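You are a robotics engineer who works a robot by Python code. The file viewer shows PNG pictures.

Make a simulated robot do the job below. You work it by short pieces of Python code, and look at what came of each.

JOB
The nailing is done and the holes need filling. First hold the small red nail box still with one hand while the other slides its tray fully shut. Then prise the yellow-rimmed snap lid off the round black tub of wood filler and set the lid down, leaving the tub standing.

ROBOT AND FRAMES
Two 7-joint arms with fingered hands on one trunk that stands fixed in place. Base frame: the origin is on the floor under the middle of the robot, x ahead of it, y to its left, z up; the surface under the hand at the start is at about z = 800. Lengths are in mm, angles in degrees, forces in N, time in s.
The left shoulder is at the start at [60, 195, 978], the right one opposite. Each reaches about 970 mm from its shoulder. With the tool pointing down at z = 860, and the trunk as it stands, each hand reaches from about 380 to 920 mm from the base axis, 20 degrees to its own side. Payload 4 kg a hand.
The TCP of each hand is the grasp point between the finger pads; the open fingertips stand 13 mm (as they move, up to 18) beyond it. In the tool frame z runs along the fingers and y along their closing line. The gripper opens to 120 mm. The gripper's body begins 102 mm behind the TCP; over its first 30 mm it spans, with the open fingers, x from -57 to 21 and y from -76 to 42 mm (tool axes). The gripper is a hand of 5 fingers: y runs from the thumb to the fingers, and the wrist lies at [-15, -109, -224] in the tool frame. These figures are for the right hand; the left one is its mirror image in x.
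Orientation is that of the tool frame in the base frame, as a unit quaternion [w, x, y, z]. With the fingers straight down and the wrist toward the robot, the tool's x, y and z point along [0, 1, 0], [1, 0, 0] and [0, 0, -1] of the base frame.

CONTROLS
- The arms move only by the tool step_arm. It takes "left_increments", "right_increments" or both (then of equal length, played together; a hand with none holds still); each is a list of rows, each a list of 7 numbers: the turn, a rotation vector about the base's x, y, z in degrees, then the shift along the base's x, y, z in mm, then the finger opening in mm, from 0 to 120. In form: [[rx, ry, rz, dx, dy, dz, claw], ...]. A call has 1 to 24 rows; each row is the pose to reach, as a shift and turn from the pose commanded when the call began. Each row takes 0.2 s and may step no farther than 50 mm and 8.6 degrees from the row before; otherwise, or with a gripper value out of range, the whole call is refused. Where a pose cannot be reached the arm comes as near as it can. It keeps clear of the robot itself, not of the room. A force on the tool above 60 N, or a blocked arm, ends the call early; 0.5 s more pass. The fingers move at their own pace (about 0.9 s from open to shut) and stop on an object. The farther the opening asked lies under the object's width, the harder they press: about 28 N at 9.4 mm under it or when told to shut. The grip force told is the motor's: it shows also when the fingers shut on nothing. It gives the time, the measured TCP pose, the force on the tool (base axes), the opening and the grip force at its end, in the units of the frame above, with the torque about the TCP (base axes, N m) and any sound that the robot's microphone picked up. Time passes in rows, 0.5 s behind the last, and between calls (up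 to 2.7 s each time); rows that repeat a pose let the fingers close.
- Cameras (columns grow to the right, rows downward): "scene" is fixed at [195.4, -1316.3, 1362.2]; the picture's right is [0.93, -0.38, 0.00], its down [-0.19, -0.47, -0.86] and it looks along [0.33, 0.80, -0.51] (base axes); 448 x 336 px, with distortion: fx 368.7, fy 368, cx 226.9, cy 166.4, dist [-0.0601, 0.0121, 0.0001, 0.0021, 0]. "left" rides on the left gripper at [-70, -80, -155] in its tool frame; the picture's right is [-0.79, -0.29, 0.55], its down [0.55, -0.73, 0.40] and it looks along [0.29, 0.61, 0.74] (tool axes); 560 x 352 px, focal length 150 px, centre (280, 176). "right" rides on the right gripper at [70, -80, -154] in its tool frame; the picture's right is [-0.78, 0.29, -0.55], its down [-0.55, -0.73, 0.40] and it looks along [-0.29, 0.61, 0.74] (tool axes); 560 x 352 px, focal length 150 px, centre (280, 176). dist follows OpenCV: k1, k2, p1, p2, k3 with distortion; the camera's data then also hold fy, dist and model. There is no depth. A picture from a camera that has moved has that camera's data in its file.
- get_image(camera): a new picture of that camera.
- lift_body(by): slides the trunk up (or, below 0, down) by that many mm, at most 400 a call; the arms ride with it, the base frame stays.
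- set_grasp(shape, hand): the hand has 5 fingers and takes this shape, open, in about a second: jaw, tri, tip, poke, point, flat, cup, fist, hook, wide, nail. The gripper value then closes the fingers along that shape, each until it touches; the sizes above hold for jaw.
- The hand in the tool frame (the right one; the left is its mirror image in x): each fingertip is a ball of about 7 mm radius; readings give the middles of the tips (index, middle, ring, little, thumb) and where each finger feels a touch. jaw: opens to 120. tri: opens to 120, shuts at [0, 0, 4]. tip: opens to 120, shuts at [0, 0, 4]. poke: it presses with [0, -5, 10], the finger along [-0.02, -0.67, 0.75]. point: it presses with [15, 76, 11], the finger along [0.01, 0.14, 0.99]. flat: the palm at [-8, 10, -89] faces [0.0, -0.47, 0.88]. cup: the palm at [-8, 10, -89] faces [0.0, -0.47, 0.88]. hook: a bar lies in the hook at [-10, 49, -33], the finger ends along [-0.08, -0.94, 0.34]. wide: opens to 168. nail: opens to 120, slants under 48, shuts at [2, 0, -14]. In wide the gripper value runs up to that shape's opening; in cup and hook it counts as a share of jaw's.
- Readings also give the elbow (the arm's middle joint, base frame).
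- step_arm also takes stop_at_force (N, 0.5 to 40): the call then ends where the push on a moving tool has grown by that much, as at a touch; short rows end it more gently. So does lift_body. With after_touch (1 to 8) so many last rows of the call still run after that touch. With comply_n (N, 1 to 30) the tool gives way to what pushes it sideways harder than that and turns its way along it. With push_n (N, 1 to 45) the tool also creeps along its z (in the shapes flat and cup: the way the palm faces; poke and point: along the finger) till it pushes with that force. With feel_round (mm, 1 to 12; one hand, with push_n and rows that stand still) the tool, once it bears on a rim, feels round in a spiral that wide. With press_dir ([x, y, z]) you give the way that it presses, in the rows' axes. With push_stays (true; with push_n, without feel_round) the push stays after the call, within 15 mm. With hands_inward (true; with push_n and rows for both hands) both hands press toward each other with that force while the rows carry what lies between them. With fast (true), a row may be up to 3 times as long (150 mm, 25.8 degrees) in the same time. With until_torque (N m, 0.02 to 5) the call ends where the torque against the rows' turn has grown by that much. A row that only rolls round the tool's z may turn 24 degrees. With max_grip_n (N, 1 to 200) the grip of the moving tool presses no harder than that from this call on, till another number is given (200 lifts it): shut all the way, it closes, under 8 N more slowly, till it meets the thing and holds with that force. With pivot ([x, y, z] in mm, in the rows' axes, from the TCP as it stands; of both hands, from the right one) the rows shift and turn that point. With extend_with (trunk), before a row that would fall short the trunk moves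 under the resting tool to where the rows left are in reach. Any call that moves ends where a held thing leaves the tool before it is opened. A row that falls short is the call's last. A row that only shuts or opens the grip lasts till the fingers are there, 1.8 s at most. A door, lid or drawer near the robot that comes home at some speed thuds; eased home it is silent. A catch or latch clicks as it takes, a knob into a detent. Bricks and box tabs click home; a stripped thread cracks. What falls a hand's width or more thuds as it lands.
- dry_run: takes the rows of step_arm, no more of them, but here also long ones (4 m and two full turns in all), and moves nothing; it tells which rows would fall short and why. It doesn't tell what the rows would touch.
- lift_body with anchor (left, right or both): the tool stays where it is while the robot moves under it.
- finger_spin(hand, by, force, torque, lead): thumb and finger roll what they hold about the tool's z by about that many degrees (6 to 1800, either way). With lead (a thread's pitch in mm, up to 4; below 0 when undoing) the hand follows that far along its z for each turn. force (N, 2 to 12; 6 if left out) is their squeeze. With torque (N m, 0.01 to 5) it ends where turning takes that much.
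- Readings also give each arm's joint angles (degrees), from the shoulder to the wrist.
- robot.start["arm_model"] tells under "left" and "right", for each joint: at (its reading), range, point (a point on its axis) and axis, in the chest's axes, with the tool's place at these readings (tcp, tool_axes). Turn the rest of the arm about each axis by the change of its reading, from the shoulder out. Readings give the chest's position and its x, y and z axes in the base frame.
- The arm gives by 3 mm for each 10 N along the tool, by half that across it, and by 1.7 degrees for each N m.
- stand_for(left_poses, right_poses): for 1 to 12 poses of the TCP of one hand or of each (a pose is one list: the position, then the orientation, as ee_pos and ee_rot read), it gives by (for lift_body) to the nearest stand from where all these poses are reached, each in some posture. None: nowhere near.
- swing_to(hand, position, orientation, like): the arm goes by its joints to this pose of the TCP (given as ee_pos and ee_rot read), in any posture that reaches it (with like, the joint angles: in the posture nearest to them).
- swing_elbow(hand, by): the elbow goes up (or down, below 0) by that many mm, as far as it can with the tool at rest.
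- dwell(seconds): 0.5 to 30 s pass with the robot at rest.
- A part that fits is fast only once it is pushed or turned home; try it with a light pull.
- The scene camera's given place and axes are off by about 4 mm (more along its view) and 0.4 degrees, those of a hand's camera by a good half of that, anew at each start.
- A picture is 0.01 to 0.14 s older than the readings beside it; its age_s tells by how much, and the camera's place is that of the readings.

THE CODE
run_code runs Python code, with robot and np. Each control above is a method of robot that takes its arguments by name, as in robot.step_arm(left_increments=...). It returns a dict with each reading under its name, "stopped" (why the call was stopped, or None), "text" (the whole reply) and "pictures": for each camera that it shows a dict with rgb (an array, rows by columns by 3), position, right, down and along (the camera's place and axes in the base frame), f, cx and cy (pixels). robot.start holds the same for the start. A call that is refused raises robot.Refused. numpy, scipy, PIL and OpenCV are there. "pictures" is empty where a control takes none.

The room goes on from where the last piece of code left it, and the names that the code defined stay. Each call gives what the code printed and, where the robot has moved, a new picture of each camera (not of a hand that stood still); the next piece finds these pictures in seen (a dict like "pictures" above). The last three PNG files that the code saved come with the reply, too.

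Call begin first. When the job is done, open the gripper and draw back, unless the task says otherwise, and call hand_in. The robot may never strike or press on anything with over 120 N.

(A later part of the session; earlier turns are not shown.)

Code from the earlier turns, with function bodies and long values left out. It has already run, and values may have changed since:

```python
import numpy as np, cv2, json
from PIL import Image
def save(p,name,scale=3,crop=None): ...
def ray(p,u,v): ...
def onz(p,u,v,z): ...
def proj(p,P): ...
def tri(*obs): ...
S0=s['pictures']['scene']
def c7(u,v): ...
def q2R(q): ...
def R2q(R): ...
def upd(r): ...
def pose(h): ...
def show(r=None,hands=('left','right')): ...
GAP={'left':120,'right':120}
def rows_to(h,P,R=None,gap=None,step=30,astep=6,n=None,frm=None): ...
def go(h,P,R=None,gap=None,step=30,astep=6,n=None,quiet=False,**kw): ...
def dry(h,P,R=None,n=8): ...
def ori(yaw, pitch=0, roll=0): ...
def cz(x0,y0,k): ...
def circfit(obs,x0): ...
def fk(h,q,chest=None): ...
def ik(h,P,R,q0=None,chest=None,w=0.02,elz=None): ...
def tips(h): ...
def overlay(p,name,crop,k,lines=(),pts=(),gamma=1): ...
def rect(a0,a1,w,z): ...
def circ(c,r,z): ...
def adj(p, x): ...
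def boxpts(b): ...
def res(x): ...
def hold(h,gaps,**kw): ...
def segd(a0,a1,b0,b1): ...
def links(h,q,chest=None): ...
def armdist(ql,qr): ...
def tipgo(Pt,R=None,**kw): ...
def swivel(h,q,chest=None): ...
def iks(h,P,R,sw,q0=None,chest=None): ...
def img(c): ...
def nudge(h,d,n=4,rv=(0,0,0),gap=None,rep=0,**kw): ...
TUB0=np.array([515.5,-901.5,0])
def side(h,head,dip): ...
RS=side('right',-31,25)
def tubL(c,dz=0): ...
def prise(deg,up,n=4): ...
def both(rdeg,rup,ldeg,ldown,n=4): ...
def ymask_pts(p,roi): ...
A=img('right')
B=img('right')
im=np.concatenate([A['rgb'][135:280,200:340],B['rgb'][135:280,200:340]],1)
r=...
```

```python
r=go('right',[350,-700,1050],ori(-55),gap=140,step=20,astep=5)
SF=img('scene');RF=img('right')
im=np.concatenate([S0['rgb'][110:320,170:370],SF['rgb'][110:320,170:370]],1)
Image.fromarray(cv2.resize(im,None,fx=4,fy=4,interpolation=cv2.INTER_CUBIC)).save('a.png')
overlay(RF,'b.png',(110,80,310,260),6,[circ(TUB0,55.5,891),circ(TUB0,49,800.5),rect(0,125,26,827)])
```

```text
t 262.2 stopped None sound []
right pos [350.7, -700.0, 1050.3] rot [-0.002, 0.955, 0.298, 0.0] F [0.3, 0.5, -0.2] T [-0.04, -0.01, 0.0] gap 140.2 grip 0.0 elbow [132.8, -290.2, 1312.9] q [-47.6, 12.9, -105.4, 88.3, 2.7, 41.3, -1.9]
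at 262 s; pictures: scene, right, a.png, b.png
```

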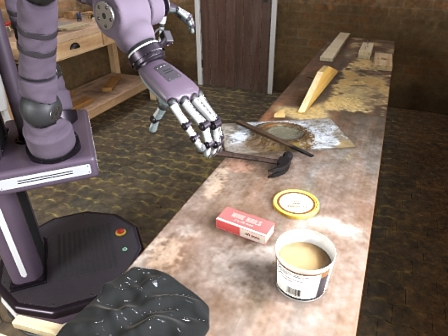

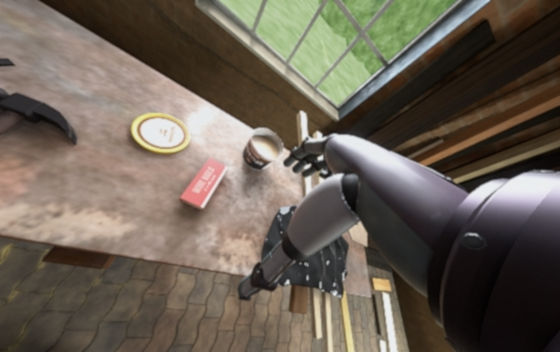

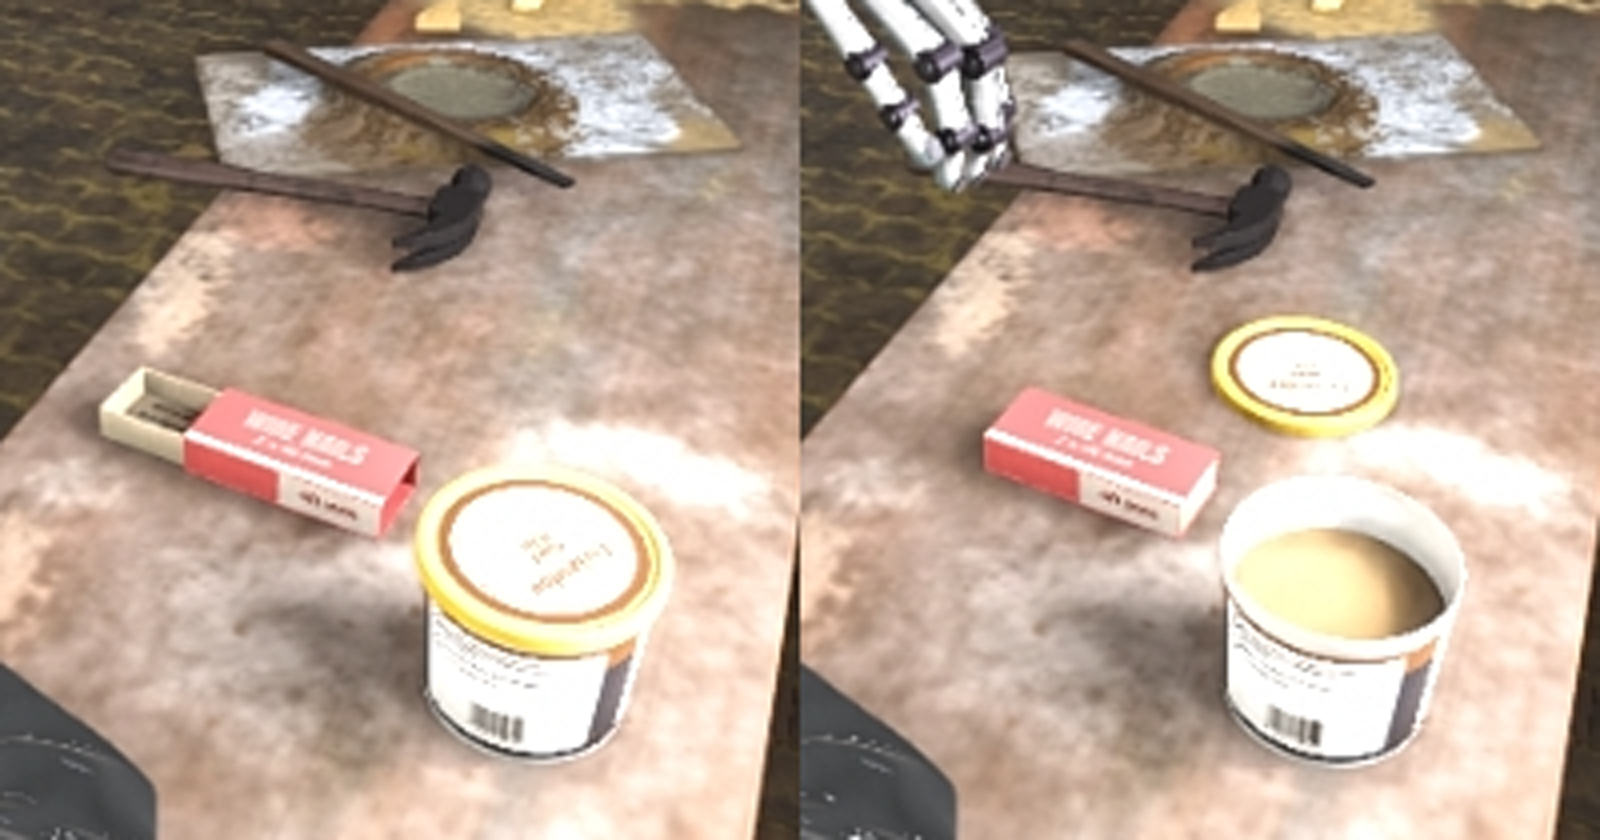

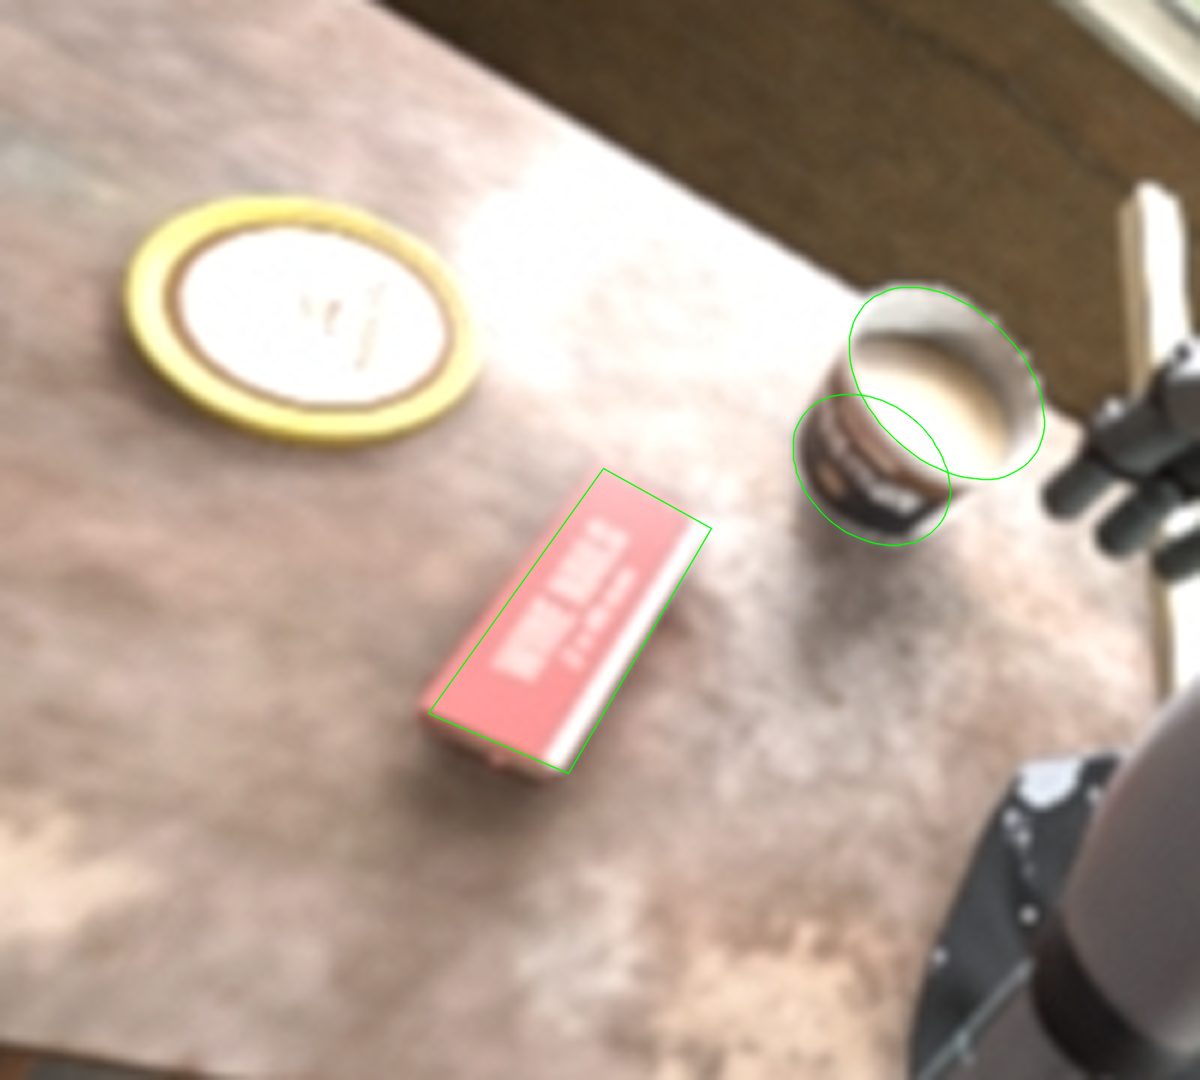

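Request:
hand_in()

```text
Handed in.
```

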